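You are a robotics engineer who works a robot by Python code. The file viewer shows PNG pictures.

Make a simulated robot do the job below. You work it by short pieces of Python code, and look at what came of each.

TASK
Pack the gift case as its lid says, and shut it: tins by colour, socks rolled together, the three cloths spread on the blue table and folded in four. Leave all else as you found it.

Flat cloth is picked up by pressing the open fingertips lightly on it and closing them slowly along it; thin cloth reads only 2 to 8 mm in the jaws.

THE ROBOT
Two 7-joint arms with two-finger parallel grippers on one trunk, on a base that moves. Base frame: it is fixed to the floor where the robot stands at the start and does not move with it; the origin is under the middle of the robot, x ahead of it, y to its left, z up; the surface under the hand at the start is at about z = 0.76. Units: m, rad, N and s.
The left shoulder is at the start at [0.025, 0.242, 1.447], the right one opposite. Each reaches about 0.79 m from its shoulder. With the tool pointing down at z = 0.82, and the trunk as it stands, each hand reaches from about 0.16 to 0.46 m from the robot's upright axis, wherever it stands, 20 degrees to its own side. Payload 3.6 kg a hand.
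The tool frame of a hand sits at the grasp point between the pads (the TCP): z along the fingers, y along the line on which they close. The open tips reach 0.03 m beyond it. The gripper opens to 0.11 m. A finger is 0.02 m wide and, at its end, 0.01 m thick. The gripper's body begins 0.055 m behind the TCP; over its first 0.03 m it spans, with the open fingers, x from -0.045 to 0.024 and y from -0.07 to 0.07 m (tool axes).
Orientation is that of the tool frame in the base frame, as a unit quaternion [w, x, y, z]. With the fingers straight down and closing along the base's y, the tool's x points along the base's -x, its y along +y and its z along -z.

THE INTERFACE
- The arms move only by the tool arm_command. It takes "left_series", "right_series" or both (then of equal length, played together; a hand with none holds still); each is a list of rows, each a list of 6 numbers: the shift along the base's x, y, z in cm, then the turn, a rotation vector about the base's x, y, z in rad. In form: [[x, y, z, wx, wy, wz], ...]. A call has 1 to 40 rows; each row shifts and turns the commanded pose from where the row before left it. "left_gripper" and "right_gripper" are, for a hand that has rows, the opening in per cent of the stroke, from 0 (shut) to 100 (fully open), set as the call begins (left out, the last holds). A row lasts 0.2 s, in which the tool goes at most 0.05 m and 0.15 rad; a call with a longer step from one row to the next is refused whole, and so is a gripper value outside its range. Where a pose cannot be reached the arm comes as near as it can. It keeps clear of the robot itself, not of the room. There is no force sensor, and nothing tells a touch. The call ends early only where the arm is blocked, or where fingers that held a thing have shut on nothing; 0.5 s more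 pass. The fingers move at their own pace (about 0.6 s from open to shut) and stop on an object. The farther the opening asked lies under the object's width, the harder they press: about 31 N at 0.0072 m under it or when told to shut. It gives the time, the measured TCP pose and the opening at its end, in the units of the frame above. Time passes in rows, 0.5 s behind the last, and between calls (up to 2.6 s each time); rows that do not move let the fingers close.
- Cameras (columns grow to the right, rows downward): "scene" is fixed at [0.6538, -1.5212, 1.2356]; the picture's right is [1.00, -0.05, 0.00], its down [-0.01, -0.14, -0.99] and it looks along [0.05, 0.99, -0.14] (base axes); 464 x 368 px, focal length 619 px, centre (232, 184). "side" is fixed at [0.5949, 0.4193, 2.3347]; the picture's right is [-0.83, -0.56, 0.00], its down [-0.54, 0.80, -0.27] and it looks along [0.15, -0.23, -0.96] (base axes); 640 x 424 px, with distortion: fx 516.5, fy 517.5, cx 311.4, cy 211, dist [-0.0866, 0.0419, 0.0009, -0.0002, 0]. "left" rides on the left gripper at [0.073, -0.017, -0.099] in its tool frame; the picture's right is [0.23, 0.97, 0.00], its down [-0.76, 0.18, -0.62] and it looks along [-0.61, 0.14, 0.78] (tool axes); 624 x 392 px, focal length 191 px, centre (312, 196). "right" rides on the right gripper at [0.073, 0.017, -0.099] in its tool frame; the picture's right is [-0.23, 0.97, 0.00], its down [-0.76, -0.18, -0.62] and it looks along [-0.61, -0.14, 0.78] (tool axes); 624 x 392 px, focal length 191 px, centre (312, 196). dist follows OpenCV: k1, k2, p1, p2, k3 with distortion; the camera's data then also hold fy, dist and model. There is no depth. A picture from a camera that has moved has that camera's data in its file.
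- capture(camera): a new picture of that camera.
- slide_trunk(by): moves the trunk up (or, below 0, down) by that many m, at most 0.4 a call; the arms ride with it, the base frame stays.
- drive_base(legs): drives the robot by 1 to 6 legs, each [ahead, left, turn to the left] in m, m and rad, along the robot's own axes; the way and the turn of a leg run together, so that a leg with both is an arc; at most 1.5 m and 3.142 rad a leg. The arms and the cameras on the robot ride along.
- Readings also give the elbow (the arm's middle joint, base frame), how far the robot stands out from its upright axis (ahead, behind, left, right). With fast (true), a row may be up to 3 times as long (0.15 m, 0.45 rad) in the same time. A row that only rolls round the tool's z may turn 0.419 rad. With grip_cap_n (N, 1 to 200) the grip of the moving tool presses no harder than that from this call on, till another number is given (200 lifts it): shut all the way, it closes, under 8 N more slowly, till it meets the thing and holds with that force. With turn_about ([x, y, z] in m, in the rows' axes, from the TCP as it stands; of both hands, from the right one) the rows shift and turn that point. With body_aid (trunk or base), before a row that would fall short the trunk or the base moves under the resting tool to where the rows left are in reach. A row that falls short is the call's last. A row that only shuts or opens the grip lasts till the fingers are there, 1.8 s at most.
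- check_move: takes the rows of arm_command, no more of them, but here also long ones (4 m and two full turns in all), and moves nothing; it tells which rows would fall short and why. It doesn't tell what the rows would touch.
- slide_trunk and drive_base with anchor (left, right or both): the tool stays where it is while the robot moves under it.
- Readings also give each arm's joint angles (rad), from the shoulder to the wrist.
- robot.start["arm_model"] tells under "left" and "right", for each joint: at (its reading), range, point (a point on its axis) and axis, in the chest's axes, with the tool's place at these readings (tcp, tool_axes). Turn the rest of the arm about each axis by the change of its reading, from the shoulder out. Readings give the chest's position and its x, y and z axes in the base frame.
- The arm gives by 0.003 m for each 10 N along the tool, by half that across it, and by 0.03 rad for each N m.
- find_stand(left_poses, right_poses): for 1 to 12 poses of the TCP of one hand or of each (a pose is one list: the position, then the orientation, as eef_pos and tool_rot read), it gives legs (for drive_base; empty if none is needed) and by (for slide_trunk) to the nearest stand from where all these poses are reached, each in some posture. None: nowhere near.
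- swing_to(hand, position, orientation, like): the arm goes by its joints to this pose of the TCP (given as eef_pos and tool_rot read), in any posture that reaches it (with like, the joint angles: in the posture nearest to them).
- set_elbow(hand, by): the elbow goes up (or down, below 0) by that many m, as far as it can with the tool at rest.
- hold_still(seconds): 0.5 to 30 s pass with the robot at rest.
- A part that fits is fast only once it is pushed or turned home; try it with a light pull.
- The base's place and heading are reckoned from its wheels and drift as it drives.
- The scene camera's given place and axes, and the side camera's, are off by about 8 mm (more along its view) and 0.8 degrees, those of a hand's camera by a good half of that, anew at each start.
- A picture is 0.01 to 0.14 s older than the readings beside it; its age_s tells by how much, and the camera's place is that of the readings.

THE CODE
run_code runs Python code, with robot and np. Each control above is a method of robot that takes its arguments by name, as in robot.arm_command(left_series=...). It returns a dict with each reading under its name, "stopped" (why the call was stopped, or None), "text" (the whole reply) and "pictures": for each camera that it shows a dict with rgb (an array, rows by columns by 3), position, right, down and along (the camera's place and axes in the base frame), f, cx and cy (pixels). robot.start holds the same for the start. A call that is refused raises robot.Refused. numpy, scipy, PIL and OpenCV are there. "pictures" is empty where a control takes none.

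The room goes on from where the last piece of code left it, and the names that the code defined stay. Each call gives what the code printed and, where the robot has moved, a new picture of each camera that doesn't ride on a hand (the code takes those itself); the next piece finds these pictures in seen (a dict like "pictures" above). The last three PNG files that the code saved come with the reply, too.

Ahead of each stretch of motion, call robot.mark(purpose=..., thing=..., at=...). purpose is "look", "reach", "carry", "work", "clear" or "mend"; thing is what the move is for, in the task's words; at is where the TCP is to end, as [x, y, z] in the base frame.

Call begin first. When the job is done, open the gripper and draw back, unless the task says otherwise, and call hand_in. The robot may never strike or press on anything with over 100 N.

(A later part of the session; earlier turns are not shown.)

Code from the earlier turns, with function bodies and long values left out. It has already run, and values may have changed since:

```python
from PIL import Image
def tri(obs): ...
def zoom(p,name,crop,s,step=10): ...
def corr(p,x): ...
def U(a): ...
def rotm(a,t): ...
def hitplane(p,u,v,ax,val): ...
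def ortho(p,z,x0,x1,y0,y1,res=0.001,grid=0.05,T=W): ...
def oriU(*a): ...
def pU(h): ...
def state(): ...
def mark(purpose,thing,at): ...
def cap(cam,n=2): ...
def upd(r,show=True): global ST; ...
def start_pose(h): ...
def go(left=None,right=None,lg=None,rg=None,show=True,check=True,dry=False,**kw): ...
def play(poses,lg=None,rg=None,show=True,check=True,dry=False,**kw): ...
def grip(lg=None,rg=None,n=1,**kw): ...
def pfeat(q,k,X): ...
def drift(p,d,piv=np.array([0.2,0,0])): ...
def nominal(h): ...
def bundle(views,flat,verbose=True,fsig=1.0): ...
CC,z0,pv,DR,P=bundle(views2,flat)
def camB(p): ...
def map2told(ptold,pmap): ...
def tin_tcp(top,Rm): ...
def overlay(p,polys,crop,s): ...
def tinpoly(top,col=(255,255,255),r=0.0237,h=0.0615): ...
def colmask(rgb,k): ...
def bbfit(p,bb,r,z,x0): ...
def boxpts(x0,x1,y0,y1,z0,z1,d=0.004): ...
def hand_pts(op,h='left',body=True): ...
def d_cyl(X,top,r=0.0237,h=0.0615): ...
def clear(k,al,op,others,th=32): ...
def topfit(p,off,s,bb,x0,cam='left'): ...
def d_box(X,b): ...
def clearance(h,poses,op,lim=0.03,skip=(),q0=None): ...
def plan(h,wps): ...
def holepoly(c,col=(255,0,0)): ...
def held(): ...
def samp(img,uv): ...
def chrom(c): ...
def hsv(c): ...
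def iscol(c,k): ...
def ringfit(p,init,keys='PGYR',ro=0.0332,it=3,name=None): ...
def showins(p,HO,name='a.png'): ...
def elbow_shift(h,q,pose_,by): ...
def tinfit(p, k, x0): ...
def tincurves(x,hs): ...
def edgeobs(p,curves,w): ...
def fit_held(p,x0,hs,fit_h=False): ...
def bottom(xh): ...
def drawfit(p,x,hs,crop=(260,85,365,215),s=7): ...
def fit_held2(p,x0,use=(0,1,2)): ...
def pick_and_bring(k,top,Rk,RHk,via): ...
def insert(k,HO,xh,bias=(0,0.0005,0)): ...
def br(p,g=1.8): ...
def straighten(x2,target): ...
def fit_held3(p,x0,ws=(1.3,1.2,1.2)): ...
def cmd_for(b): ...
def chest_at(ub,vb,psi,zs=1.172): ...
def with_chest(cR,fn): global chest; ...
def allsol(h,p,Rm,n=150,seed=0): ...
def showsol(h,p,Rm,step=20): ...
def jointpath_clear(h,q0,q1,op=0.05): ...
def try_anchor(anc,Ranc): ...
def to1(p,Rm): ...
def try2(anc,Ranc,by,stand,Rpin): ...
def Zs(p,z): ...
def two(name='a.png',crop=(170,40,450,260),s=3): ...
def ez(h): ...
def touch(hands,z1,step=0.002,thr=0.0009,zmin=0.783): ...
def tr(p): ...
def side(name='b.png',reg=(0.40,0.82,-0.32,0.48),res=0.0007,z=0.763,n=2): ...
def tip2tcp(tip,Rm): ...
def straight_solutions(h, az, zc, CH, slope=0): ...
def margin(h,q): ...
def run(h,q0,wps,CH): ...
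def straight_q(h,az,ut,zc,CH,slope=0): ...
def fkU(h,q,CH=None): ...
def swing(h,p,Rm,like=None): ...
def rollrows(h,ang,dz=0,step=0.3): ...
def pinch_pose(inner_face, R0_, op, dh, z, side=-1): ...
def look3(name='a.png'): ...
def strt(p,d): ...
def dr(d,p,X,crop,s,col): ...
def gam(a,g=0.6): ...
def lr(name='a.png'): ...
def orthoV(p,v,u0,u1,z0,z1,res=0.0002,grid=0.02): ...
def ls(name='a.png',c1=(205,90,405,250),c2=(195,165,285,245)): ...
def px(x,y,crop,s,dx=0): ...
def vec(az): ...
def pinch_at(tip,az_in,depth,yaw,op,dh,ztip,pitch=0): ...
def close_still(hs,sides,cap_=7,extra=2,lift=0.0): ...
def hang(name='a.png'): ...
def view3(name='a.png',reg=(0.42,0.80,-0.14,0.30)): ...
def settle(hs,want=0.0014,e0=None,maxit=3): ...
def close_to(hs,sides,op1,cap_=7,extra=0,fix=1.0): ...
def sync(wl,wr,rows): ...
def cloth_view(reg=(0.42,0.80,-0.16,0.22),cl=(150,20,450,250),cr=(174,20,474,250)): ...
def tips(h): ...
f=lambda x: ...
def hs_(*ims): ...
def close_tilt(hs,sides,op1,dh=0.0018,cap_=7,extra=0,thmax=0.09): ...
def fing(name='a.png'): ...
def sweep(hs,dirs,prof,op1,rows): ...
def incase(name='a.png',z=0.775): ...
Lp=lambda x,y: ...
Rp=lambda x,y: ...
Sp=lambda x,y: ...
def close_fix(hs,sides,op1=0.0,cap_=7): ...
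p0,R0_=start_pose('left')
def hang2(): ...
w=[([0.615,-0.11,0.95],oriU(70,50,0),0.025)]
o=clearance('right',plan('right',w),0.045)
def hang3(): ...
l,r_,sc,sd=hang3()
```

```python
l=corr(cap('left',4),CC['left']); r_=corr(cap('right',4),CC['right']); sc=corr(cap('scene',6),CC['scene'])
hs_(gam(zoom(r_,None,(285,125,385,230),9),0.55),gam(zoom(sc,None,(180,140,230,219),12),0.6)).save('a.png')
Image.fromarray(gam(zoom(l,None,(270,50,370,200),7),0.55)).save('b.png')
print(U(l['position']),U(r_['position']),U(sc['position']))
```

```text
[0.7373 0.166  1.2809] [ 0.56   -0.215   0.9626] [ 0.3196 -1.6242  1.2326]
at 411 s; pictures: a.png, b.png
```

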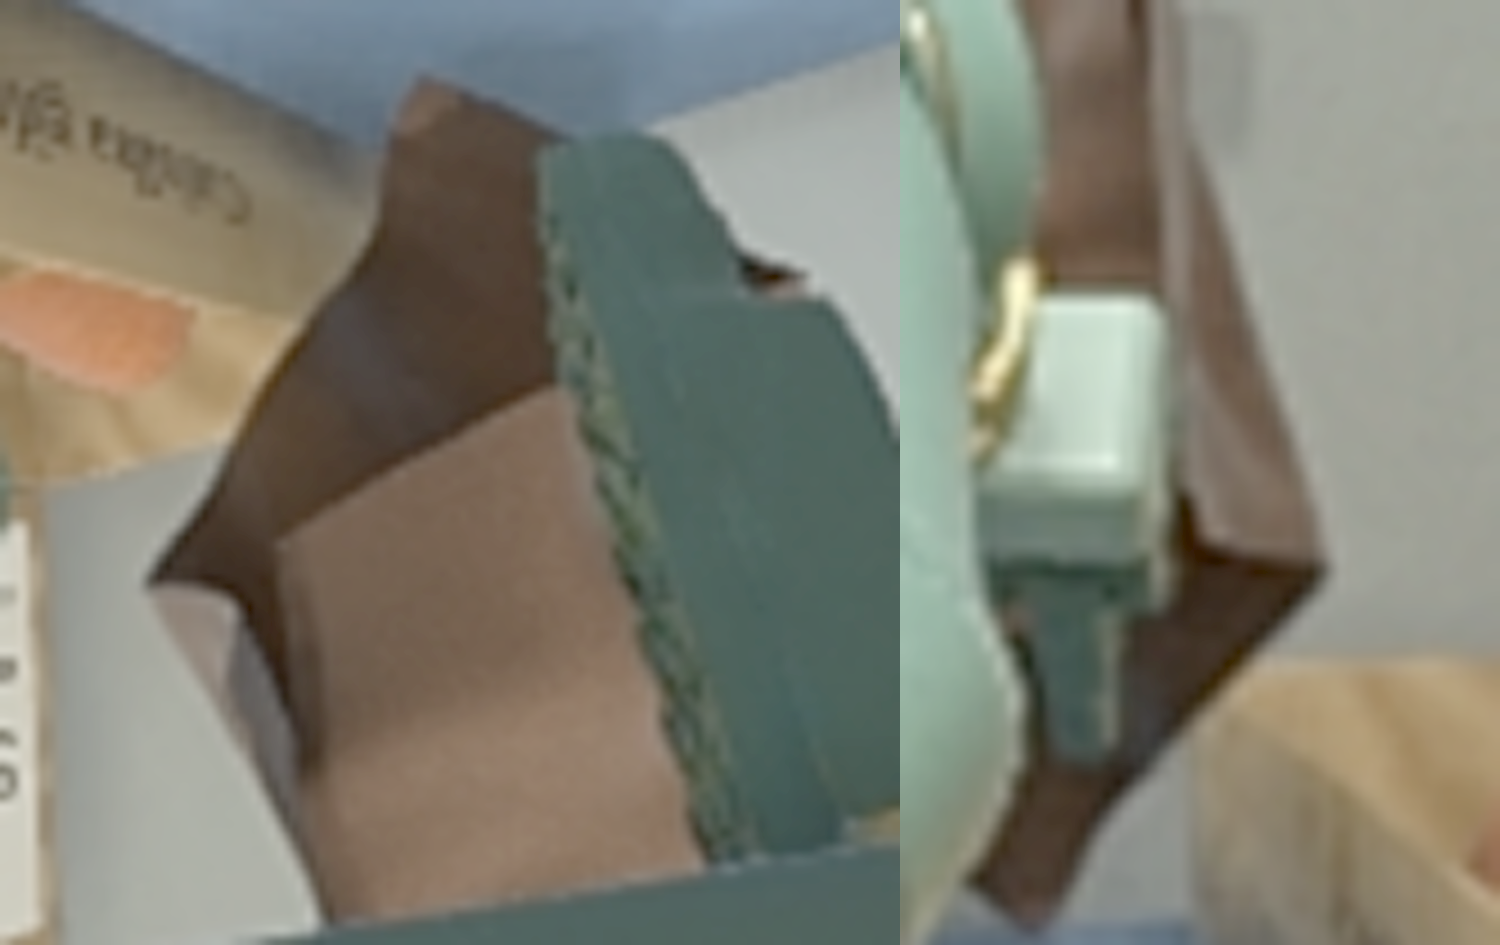

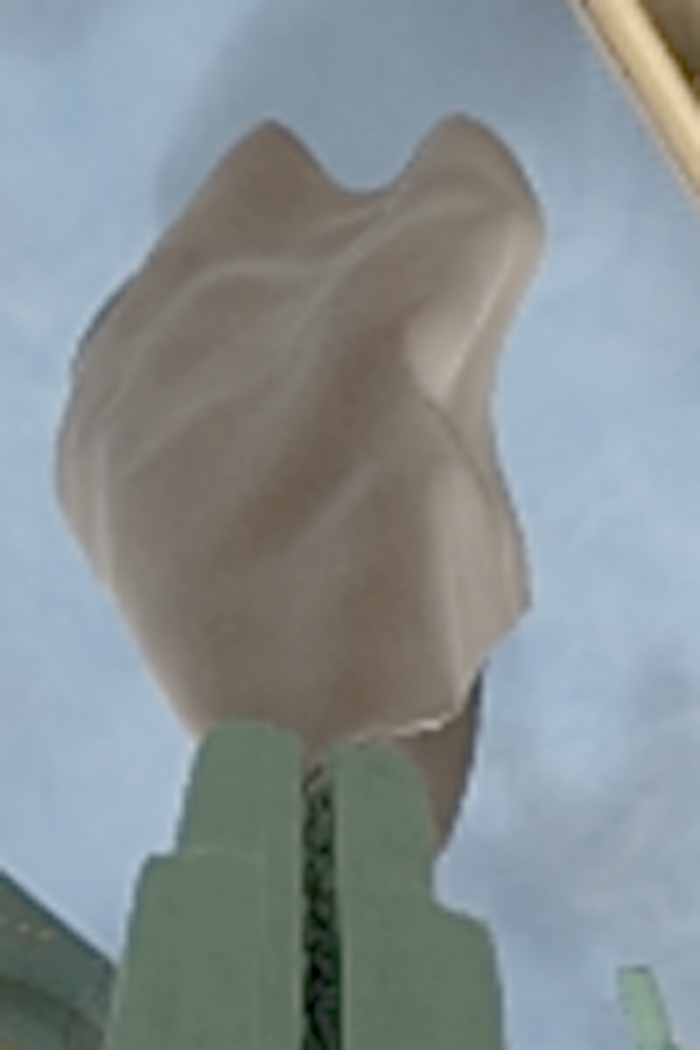

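```python
Lp=lambda x,y:(l,*px(x,y,(270,50),7)); Rp=lambda x,y:(r_,*px(x,y,(285,125),9)); Sp=lambda x,y:(sc,*px(x,y,(180,140),12,900))
A0=pU('left')+[0,0,-0.03]
for nm,o in (('D',[Lp(530,600),Rp(240,600)]),('D3',[Lp(530,600),Rp(240,600),Sp(1200,552)]),('B',[Lp(483,662),Rp(275,545)]),('B3',[Lp(483,662),Rp(275,545),Sp(1168,605)]),('Brs',[Rp(275,545),Sp(1168,605)]),('Drs',[Rp(240,600),Sp(1200,552)]),('fold',[Lp(465,115),Rp(148,582),Sp(1327,570)])):
    X,e=tri(o); print(nm,U(X).round(4),e,np.linalg.norm(U(X)-A0).round(3))
for v in (0.02,0.04,0.06,0.08): print(v,hitplane(*Rp(275,545),1,v).round(3),hitplane(*Rp(555,385),1,v).round(3),hitplane(*Sp(1168,605),1,v).round(3))
Image.fromarray(gam(ortho(l,0.925,0.60,0.78,0.0,0.18,res=0.00025,grid=0.02),0.55)).save('a.png')
```

```text
D [0.6938 0.0304 0.9434] [0.0012, 0.0012] 0.222
D3 [0.6946 0.031  0.9445] [0.0008, 0.0021, 0.0015] 0.221
B [0.6767 0.0207 0.937 ] [0.0024, 0.0024] 0.232
B3 [0.6799 0.0206 0.9365] [0.0054, 0.0006, 0.0058] 0.232
Brs [0.6896 0.0395 0.9334] [0.0015, 0.0015] 0.228
Drs [0.6985 0.0422 0.943 ] [0.0006, 0.0006] 0.218
fold [0.7508 0.117  0.9264] [0.0061, 0.0095, 0.0039] 0.233
0.02 [0.679 0.02  0.937] [0.631 0.02  0.924] [0.686 0.02  0.935]
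0.04 [0.689 0.04  0.935] [0.637 0.04  0.92 ] [0.69  0.04  0.932]
0.06 [0.699 0.06  0.933] [0.643 0.06  0.917] [0.695 0.06  0.928]
0.08 [0.71 0.08 0.93] [0.649 0.08  0.914] [0.699 0.08  0.925]
at 411 s; pictures: a.png
```

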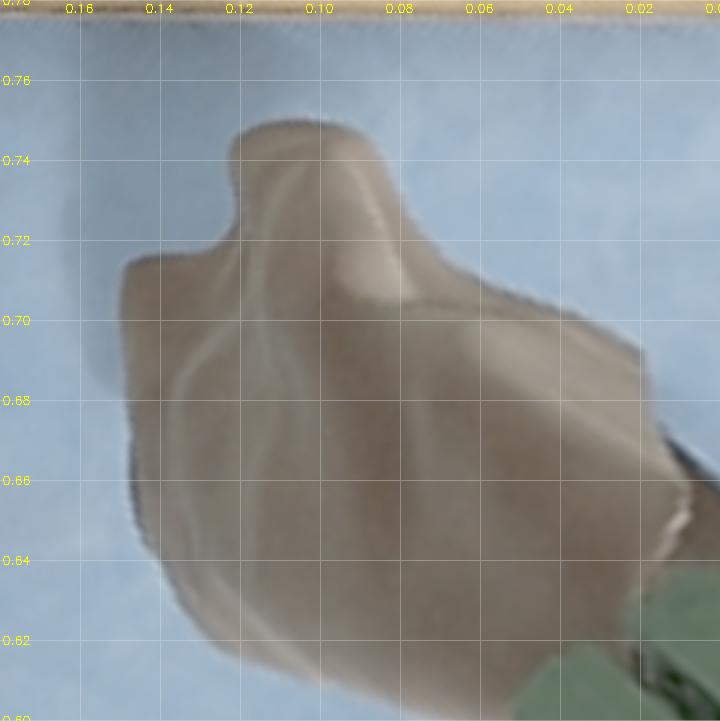

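```python
E1=np.array([0.685,0.075,0]); dD=vec(62); S0=E1-0.37*dD; Rl=oriU(-173,0,0); print(S0)
wr=[([0.66,-0.26,0.95],oriU(70,30,0),0.03),([0.70,-0.40,0.95],oriU(80,20,0),0.03)]
wl=[([0.66,0.05,1.175],oriU(-155,0,0),0.012),([0.58,-0.13,1.16],Rl,0.022),(S0+[0,0,1.135],Rl,0.014)]
w2=[(S0+0.02*dD+[0,0,1.10],Rl,0.012),(S0+0.06*dD+[0,0,1.07],Rl,0.012),(S0+0.12*dD+[0,0,1.01],Rl,0.014),(S0+0.24*dD+[0,0,0.915],Rl,0.014),(S0+0.32*dD+[0,0,0.845],Rl,0.012),(E1+[0,0,0.802],Rl,0.008)]
o=clearance('left',plan('left',wl+w2),0.01); print('elbow v max',max(x[2][3][1] for x in o)); o=clearance('right',plan('right',wr),0.04)
go(left=wl,right=wr,dry=True)
```

```text
[ 0.5113 -0.2517  0.    ]
left 67 rows; ik err 0.0002 end q [ 1.43  0.64 -1.7   1.58 -2.27  1.51  0.65] elbow [0.51 0.28 1.08] {('table', 'hand'): (0.013, 66)}
elbow v max 0.2919238392491941
right 11 rows; ik err 0.0 end q [ 1.2   1.03 -0.98  1.77  2.1  -1.77 -0.16] elbow [ 0.45 -0.62  1.09] {}
CHECK 25 rows: every row is in reach
at 411 s; pictures: scene, side
```

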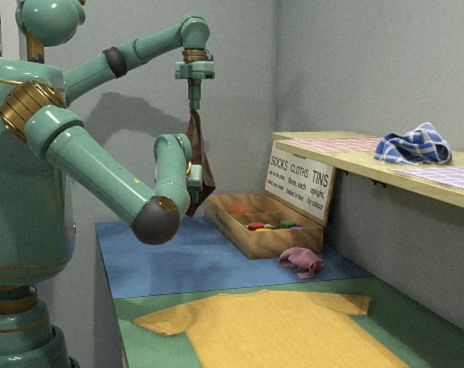

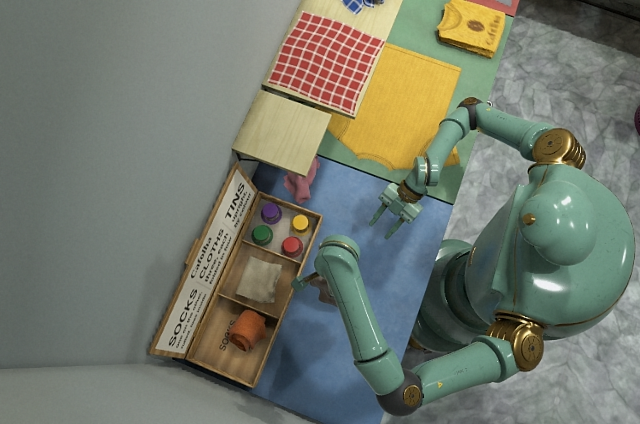

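```python
mark('carry','cloths',wl[-1][0])
go(left=wl,right=wr,show=False)
mark('work','cloths',w2[-1][0])
go(left=w2)
def table_view(reg=(0.42,0.80,-0.30,0.16),g=0.7):
    sd=corr(cap('side',3),CC['side']); sc=corr(cap('scene',3),CC['scene']); r_=corr(cap('right',2),CC['right']); l=corr(cap('left',2),CC['left'])
    hs_(gam(ortho(sd,0.762,*reg,res=(reg[1]-reg[0])/720),g),gam(zoom(sc,None,(115,225,235,305),9),g)).save('b.png')
    hs_(gam(zoom(l,None,(112,0,624,260),2),g),gam(zoom(r_,None,(112,0,560,260),2),g)).save('a.png'); return l,r_,sd,sc
l,r_,sd,sc=table_view()
```

```text
left err mm [-3.1  0.7  0.6] rot [ 0.002 -0.     0.002]
t 426.3 base [ 0.1876 -0.1346] 2.0 chest [ 0.2476 -0.1316  1.1715] out [0.6, 0.31, 0.48, 0.57]
  left [0.6819 0.0757 0.8026] z [ 0.  0. -1.] y [ 0.12 -0.99 -0.  ] open 0.0018 elbow [0.5  0.28 1.08] q [ 1.42  0.65 -1.69  1.6  -2.28  1.52  0.65]
  right [ 0.6997 -0.3985  0.9506] z [ 0.06  0.33 -0.94] y [-0.98  0.18 -0.  ] open 0.0456 elbow [ 0.45 -0.62  1.09] q [ 1.21  1.03 -1.    1.78  2.1  -1.77 -0.15]
at 426 s; pictures: scene, side, b.png, a.png
```

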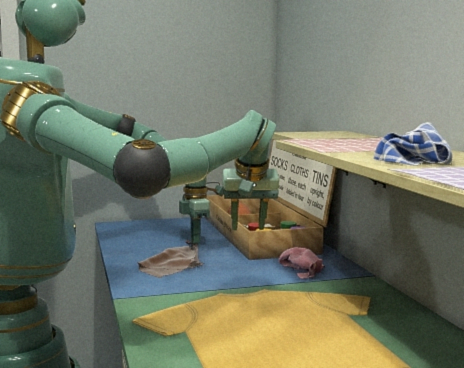

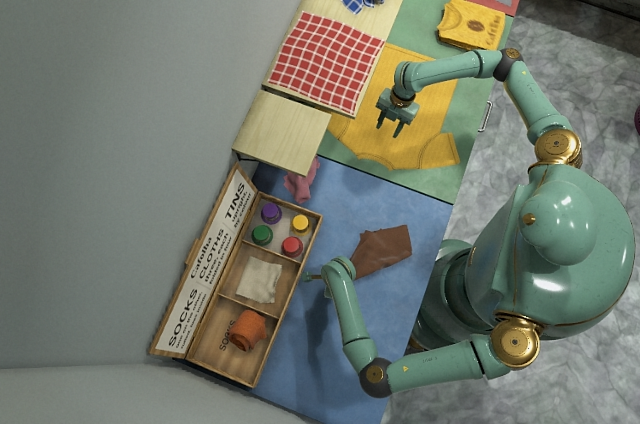

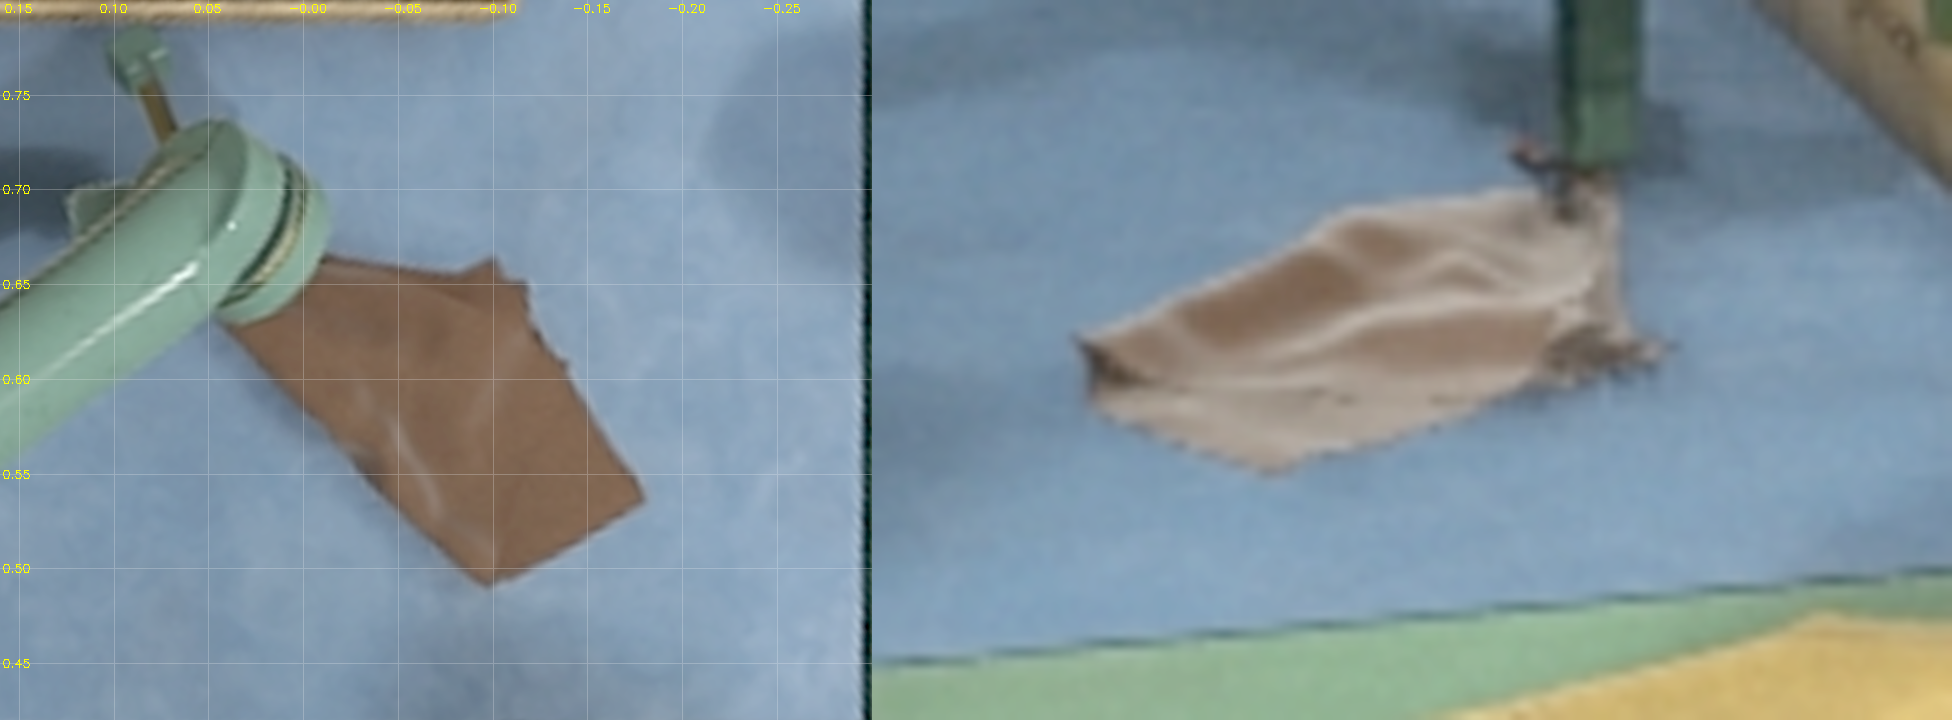

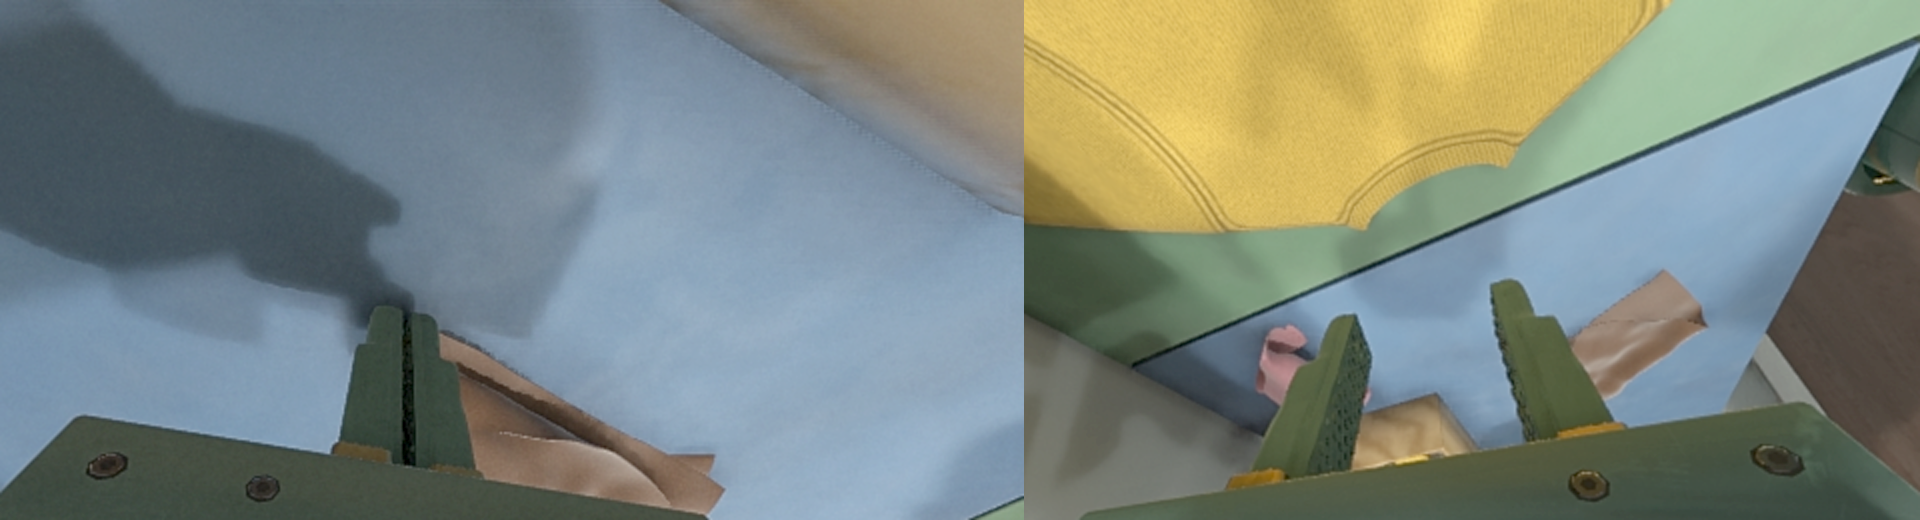

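```python
w=[([0.67,-0.27,0.92],oriU(85,10,0),0.03),([0.645,-0.135,0.875],oriU(90,0,0),0.025)]
o=clearance('right',plan('right',w),0.045)
mark('reach','cloths',[0.65,-0.10,0.795])
go(right=w)
r_=corr(cap('right',6),CC['right']); l=corr(cap('left',6),CC['left'])
Image.fromarray(gam(ortho(r_,0.765,0.47,0.72,-0.20,0.10,res=0.00022,grid=0.02),0.55)).save('a.png')
hs_(gam(zoom(r_,None,(240,100,420,240),6),0.55),gam(zoom(l,None,(380,170,500,270),7),0.55)).save('b.png')
```

```text
right 11 rows; ik err 0.0 end q [ 1.35  0.26 -1.43  1.64  1.87 -2.    0.48] elbow [ 0.57 -0.41  1.06] {}
right err mm [-1.1  1.2  0.1] rot [-0.007 -0.001 -0.002]
t 429.1 base [ 0.1876 -0.1346] 2.0 chest [ 0.2475 -0.1316  1.1718] out [0.6, 0.31, 0.48, 0.35]
  left [0.6824 0.0758 0.803 ] z [ 0.  0. -1.] y [ 0.12 -0.99 -0.  ] open 0.0018 elbow [0.5  0.28 1.08] q [ 1.42  0.65 -1.69  1.6  -2.28  1.52  0.65]
  right [ 0.6439 -0.1338  0.8751] z [ 0.   -0.01 -1.  ] y [-1.  0. -0.] open 0.0456 elbow [ 0.56 -0.41  1.06] q [ 1.34  0.25 -1.42  1.64  1.87 -2.02  0.49]
at 429 s; pictures: scene, side, a.png, b.png
```

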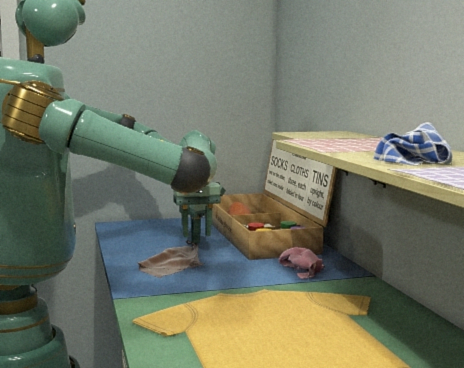

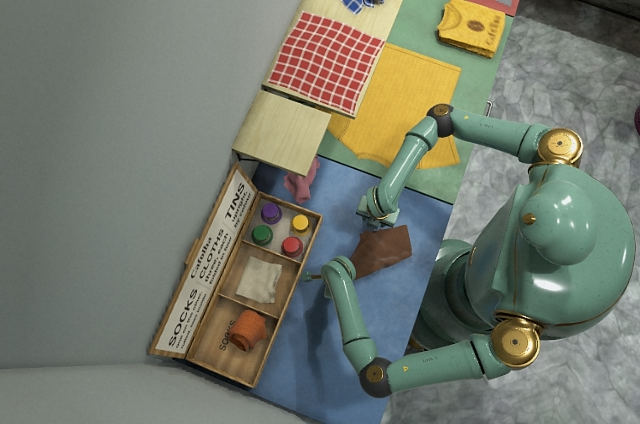

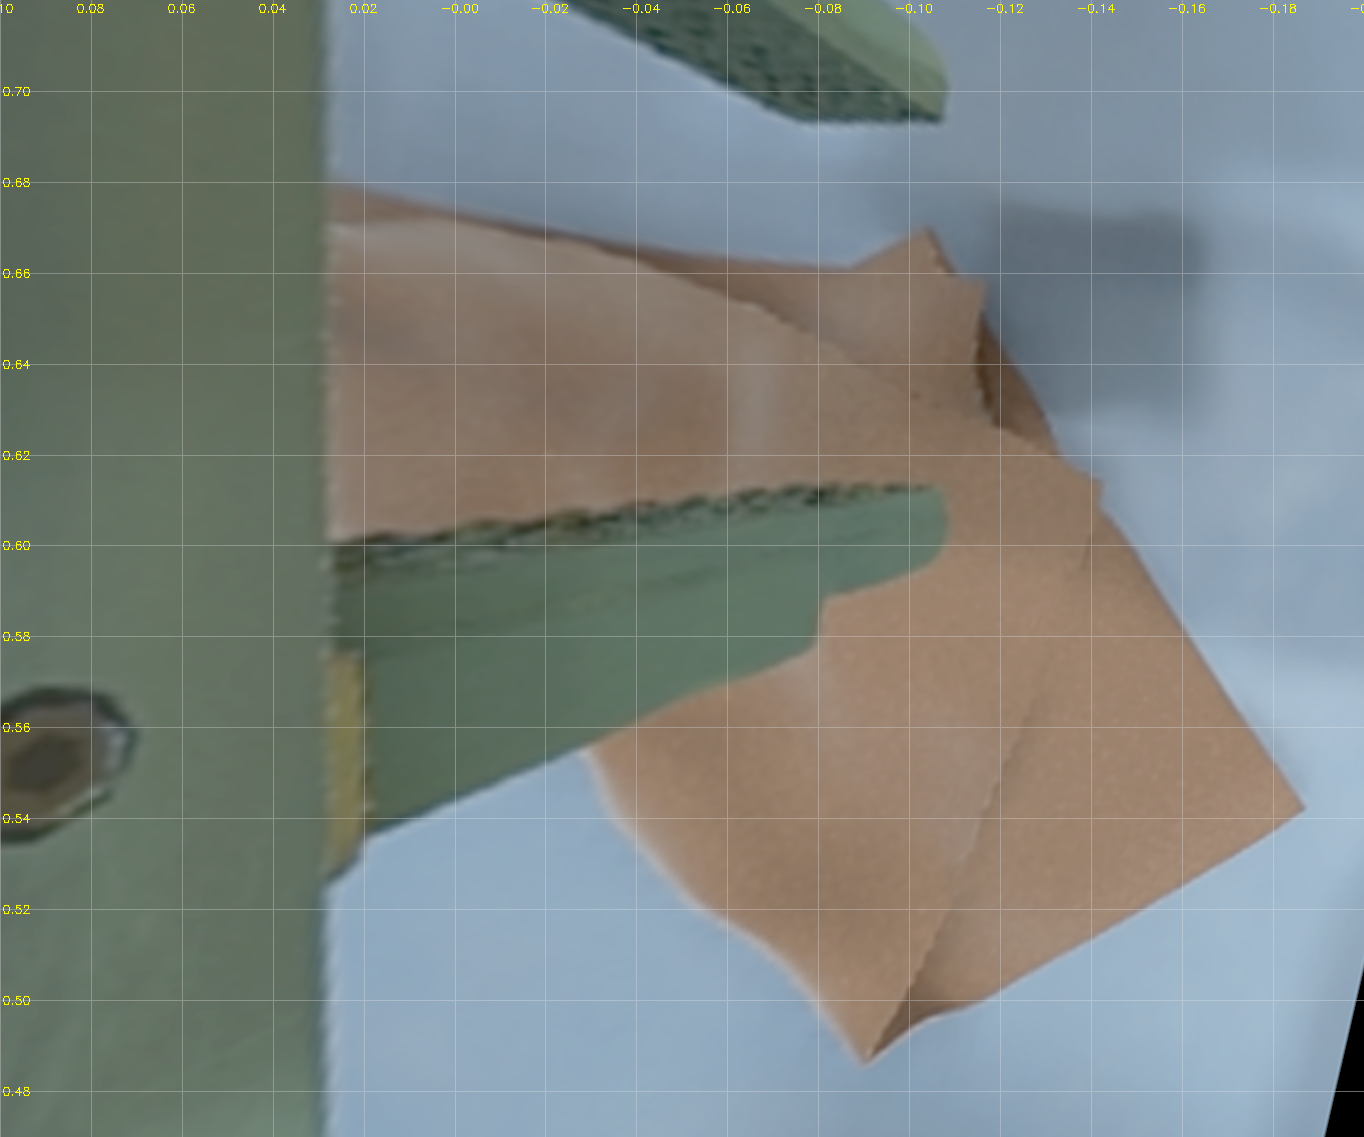

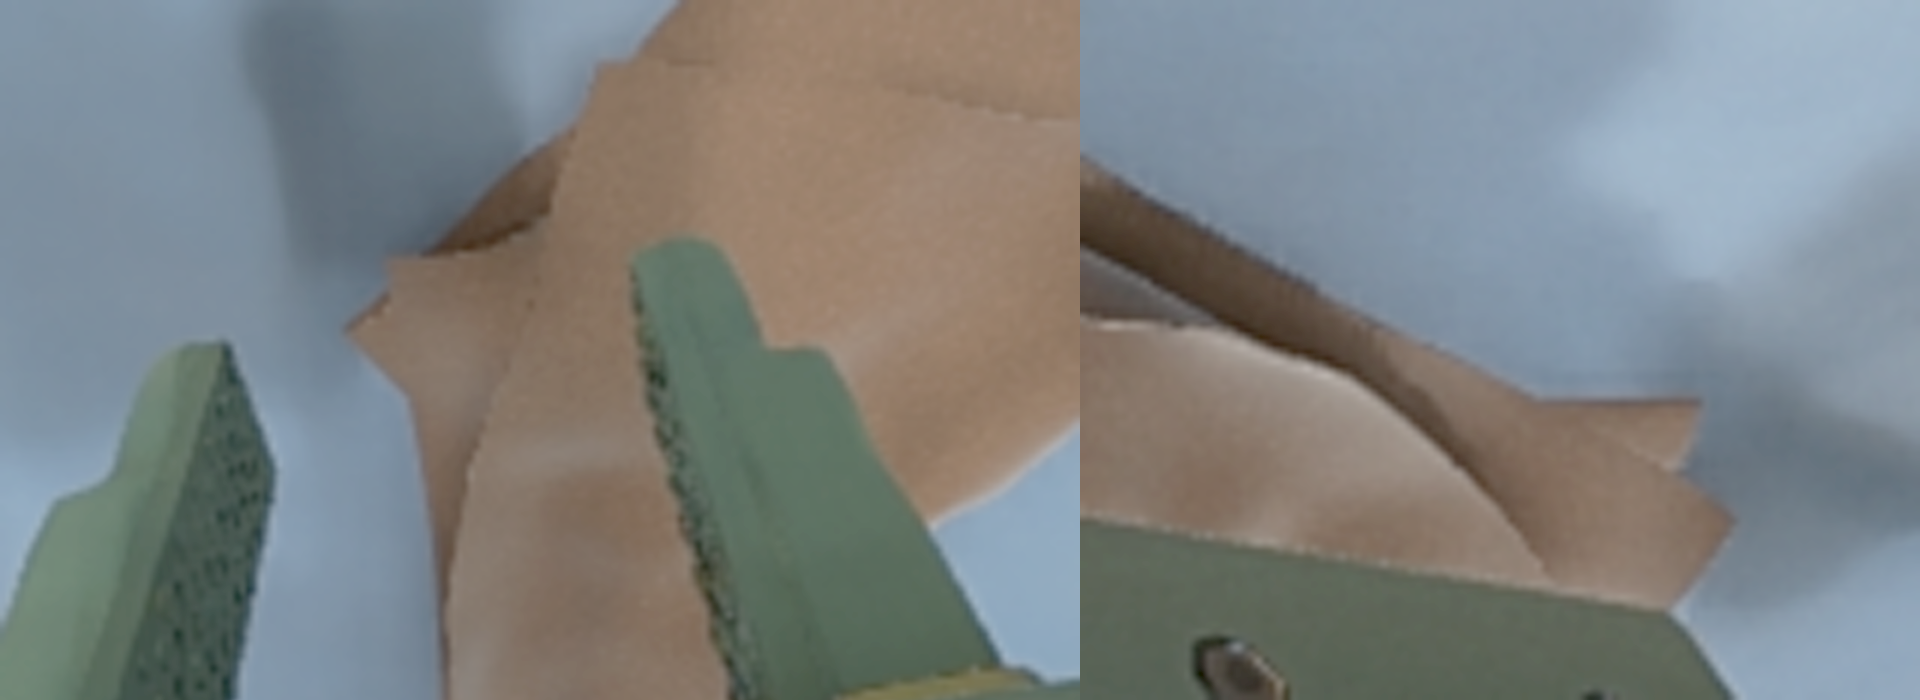

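```python
def pose_dh(inner,yaw,op,dh,z,side):
    """inner fingertip at (inner,z); the other tip dh lower (or higher, below 0)"""
    Rm=oriU(yaw,0,0)@rotm([1,0,0],-side*np.arcsin(dh/op)); return np.r_[inner[:2],z]-Rm@np.array([0,side*op/2,0.03]),Rm
pD,RD_=pose_dh([0.593,-0.112],62,0.044,-0.002,0.7615,1); print(pD,RD_[:,1])
go(right=[(pD+[0,0,0.035],RD_,0.02),(pD+[0,0,0.010],RD_,0.008)],rg=0.044,show=False)
r_=corr(cap('right',2),CC['right']); a1=gam(zoom(r_,None,(230,90,400,230),5),0.55)
go(right=[(pD,RD_,0.004)]); print(ez('right'))
r_=corr(cap('right',3),CC['right']); hs_(a1,gam(zoom(r_,None,(230,90,400,230),5),0.55)).save('a.png')
sc=corr(cap('scene',4),CC['scene']); l=corr(cap('left',3),CC['left']); hs_(gam(zoom(sc,None,(160,235,215,280),16),0.6),gam(zoom(l,None,(410,190,500,270),9),0.55)).save('b.png')
```

```text
[ 0.6112 -0.1217  0.7925] [-0.882   0.469  -0.0455]
right err mm [-0.5  1.9  0.7] rot [-0.01  -0.001  0.003]
t 431.7 base [ 0.1876 -0.1346] 2.0 chest [ 0.2476 -0.1314  1.1718] out [0.6, 0.31, 0.48, 0.33]
  left [0.6824 0.076  0.8029] z [ 0.  0. -1.] y [ 0.12 -0.99 -0.  ] open 0.0018 elbow [0.5  0.28 1.08] q [ 1.42  0.65 -1.69  1.6  -2.28  1.52  0.65]
  right [ 0.6107 -0.1197  0.7932] z [ 0.04 -0.03 -1.  ] y [-0.88  0.47 -0.05] open 0.0456 elbow [ 0.55 -0.4   1.02] q [ 1.22  0.2  -1.56  1.62  1.61 -1.86  0.98]
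0.0007310077602238341
at 432 s; pictures: scene, side, a.png, b.png
```

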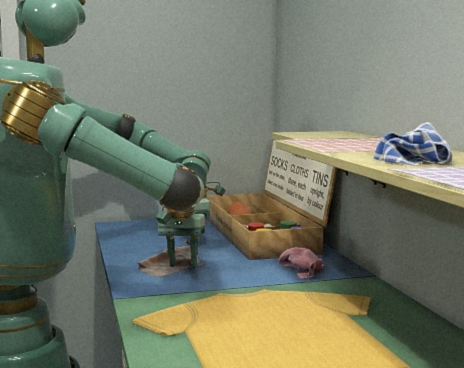

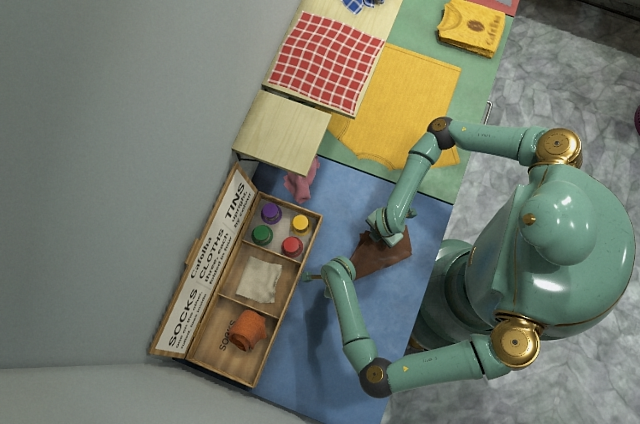

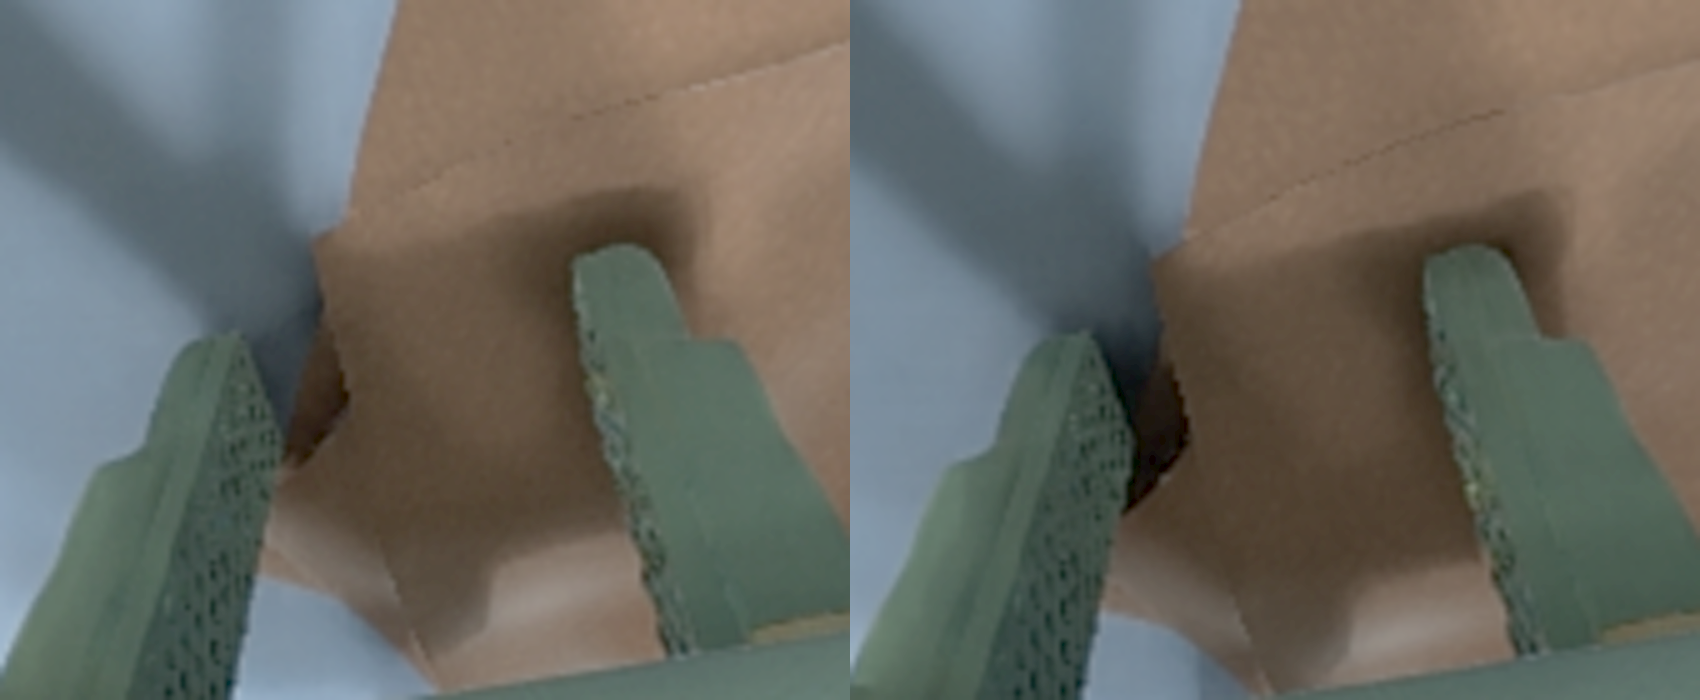

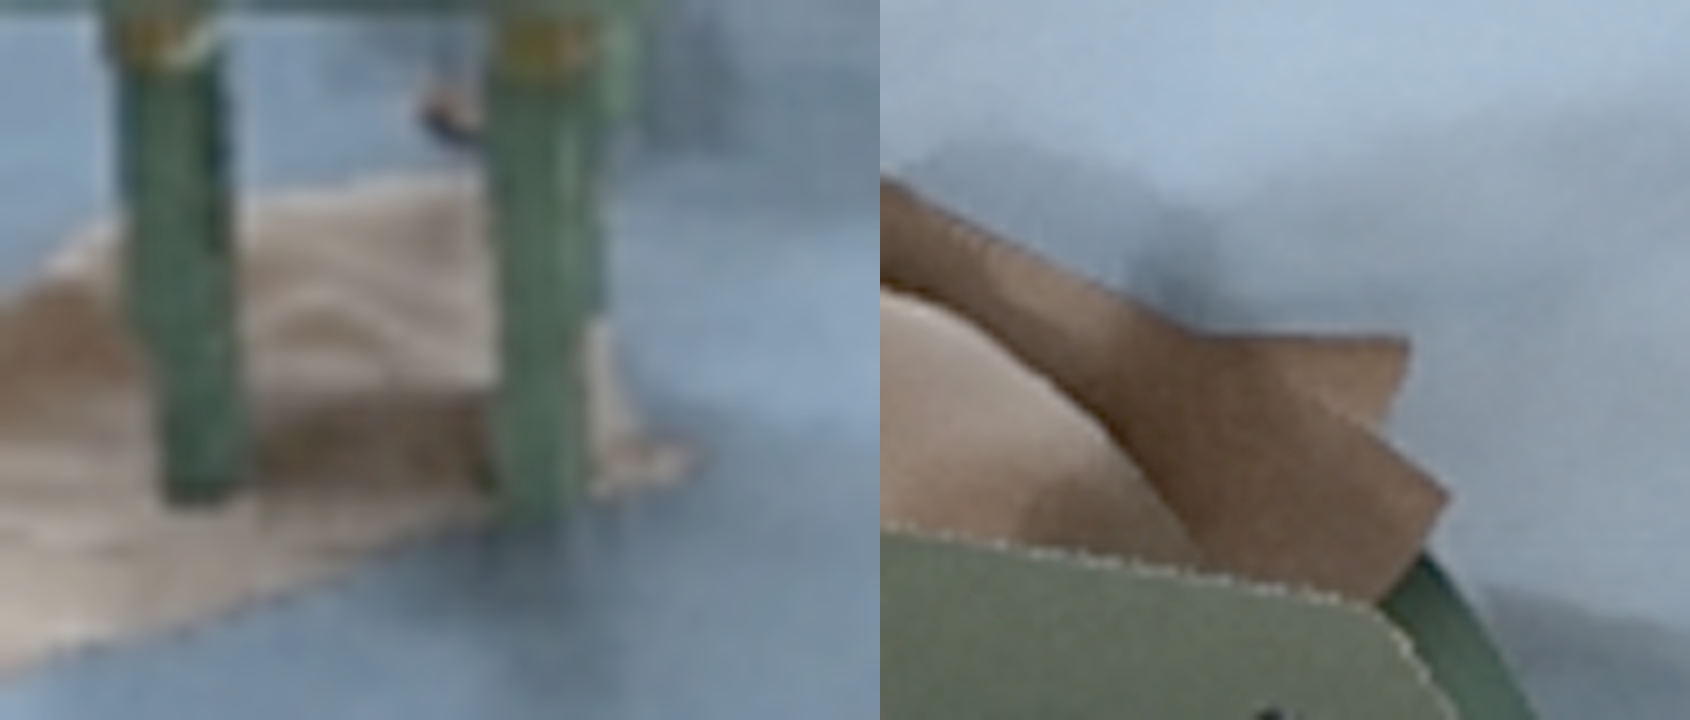

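```python
import inspect
state()
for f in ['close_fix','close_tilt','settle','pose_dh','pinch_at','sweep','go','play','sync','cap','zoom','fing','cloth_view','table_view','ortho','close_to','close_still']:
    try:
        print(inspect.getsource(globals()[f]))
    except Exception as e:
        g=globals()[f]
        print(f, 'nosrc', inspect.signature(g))
```

```text
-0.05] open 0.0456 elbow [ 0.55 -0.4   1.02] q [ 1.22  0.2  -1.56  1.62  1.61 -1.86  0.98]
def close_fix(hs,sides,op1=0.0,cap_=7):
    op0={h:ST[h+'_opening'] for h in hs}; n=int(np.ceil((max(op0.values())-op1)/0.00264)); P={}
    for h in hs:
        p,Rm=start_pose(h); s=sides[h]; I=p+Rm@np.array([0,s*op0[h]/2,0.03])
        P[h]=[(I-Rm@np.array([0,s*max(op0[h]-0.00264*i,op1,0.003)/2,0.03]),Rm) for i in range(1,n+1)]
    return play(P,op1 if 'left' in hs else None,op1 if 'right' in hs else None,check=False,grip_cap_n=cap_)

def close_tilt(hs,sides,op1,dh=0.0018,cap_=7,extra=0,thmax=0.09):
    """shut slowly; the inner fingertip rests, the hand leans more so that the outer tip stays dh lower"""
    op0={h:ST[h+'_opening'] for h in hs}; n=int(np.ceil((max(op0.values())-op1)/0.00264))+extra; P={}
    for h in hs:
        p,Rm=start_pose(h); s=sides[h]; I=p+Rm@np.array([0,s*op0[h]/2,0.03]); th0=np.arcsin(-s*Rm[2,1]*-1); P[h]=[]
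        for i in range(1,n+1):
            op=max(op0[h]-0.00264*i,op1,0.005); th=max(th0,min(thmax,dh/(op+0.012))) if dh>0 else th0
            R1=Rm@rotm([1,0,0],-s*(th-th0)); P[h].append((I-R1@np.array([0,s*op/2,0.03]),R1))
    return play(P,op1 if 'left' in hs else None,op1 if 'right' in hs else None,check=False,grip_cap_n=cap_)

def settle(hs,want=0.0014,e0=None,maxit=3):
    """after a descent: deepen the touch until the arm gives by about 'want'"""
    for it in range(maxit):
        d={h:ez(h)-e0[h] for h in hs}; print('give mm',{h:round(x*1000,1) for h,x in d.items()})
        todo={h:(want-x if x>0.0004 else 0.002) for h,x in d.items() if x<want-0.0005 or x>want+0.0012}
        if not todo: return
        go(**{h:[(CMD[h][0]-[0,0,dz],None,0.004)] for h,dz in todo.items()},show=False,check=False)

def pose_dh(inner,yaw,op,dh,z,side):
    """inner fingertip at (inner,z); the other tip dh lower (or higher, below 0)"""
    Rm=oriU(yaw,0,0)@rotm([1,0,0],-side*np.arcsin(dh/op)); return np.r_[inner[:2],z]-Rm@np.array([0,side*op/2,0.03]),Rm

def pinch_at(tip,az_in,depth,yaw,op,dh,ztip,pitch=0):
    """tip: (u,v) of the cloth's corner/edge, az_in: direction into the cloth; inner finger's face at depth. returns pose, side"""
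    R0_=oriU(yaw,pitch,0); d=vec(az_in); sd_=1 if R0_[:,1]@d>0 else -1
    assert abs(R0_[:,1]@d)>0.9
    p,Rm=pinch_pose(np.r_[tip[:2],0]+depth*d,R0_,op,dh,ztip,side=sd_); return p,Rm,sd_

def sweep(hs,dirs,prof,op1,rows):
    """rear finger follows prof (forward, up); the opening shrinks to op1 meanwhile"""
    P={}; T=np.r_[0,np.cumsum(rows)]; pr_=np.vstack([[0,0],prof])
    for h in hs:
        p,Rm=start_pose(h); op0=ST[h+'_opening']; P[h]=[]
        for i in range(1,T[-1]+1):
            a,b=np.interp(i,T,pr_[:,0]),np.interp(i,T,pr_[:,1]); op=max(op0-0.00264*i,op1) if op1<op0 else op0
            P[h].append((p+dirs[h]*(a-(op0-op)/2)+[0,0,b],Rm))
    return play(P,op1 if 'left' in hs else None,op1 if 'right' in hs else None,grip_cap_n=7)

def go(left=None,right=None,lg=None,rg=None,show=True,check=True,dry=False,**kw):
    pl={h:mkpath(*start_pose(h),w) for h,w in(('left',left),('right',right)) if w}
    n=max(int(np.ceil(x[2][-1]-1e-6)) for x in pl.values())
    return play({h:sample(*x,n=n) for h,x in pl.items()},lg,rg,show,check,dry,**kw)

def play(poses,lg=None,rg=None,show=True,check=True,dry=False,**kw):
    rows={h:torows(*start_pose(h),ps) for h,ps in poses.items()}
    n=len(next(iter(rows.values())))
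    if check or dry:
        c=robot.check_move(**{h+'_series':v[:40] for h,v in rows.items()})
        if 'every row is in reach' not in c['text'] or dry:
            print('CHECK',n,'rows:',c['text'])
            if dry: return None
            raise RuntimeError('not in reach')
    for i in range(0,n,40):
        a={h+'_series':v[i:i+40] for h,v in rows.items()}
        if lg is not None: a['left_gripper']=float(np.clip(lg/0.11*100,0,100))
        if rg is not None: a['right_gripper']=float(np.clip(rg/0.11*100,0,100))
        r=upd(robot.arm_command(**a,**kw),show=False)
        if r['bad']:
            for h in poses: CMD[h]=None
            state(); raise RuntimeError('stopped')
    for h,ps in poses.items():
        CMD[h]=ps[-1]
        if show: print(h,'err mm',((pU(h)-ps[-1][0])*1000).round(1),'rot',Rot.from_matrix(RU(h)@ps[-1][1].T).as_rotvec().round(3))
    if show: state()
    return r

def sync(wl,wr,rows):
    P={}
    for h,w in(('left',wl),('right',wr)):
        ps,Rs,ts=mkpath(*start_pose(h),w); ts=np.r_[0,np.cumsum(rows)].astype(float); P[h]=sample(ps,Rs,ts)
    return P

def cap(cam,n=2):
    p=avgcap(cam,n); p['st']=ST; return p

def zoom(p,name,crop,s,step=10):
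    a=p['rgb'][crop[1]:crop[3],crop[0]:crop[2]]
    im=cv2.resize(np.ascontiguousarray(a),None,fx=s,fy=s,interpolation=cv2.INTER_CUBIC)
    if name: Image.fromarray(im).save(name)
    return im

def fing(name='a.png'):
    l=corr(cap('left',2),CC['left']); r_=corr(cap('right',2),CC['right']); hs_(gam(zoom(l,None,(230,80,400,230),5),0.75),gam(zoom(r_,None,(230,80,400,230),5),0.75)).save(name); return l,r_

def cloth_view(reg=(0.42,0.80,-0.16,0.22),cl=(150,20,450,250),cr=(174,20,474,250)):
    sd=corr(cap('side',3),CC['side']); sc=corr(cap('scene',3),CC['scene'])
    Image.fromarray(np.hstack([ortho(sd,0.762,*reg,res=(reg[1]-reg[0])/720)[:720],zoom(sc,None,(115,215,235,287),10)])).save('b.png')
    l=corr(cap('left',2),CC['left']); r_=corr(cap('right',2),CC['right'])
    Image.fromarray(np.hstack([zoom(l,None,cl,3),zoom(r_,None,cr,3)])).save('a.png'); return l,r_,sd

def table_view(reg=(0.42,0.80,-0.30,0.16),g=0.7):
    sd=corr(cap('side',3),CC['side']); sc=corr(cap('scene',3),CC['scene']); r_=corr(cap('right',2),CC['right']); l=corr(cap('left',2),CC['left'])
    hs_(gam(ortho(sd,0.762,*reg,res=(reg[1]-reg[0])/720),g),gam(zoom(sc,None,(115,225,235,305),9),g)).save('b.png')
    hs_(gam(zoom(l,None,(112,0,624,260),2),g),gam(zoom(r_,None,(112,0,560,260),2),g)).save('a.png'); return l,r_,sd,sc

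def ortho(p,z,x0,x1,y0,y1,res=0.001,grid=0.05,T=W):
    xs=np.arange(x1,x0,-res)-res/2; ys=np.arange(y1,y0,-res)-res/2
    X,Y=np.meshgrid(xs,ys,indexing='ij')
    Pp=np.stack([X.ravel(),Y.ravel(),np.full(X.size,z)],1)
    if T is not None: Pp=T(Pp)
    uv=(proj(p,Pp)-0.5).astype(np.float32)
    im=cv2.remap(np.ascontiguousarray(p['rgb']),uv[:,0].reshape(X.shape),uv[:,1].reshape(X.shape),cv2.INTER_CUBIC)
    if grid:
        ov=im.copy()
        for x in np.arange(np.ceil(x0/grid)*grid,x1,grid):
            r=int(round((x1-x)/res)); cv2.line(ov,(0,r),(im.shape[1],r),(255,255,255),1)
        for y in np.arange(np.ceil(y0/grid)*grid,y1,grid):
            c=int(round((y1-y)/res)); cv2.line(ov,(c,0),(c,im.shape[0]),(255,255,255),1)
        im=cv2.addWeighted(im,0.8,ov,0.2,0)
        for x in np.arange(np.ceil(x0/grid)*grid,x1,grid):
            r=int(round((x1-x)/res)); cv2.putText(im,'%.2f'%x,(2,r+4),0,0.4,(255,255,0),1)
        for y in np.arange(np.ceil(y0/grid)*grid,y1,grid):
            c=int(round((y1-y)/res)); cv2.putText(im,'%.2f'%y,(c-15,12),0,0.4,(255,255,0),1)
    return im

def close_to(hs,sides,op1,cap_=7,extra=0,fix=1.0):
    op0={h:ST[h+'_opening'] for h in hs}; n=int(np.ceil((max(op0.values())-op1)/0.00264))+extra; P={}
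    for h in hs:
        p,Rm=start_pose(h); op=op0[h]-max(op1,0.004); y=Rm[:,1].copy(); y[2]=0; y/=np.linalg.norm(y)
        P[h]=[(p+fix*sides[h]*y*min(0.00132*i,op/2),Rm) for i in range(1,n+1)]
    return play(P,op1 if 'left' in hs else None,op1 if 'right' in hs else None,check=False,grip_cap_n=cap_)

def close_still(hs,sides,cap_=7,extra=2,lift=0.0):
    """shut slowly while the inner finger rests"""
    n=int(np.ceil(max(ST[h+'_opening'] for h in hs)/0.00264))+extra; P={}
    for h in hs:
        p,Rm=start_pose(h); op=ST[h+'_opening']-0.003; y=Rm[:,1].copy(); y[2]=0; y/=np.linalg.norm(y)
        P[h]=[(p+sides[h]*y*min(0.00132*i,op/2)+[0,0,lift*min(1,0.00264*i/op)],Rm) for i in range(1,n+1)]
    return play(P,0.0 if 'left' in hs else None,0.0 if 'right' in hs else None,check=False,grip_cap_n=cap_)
at 432 s; pictures: none, as the robot has not moved
```

```python
state(); print(ez('left'),ez('right'))
l,r_,sd,sc=table_view(reg=(0.44,0.76,-0.26,0.14))
Image.fromarray(gam(zoom(r_,None,(200,60,440,240),6),0.7)).save('c.png')
```

```text
t 431.7 base [ 0.1876 -0.1346] 2.0 chest [ 0.2476 -0.1314  1.1718] out [0.6, 0.31, 0.48, 0.33]
  left [0.6824 0.076  0.8029] z [ 0.  0. -1.] y [ 0.12 -0.99 -0.  ] open 0.0018 elbow [0.5  0.28 1.08] q [ 1.42  0.65 -1.69  1.6  -2.28  1.52  0.65]
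  right [ 0.6107 -0.1197  0.7932] z [ 0.04 -0.03 -1.  ] y [-0.88  0.47 -0.05] open 0.0456 elbow [ 0.55 -0.4   1.02] q [ 1.22  0.2  -1.56  1.62  1.61 -1.86  0.98]
0.0008999999999999009 0.0007310077602238341
at 432 s; pictures: b.png, a.png, c.png
```

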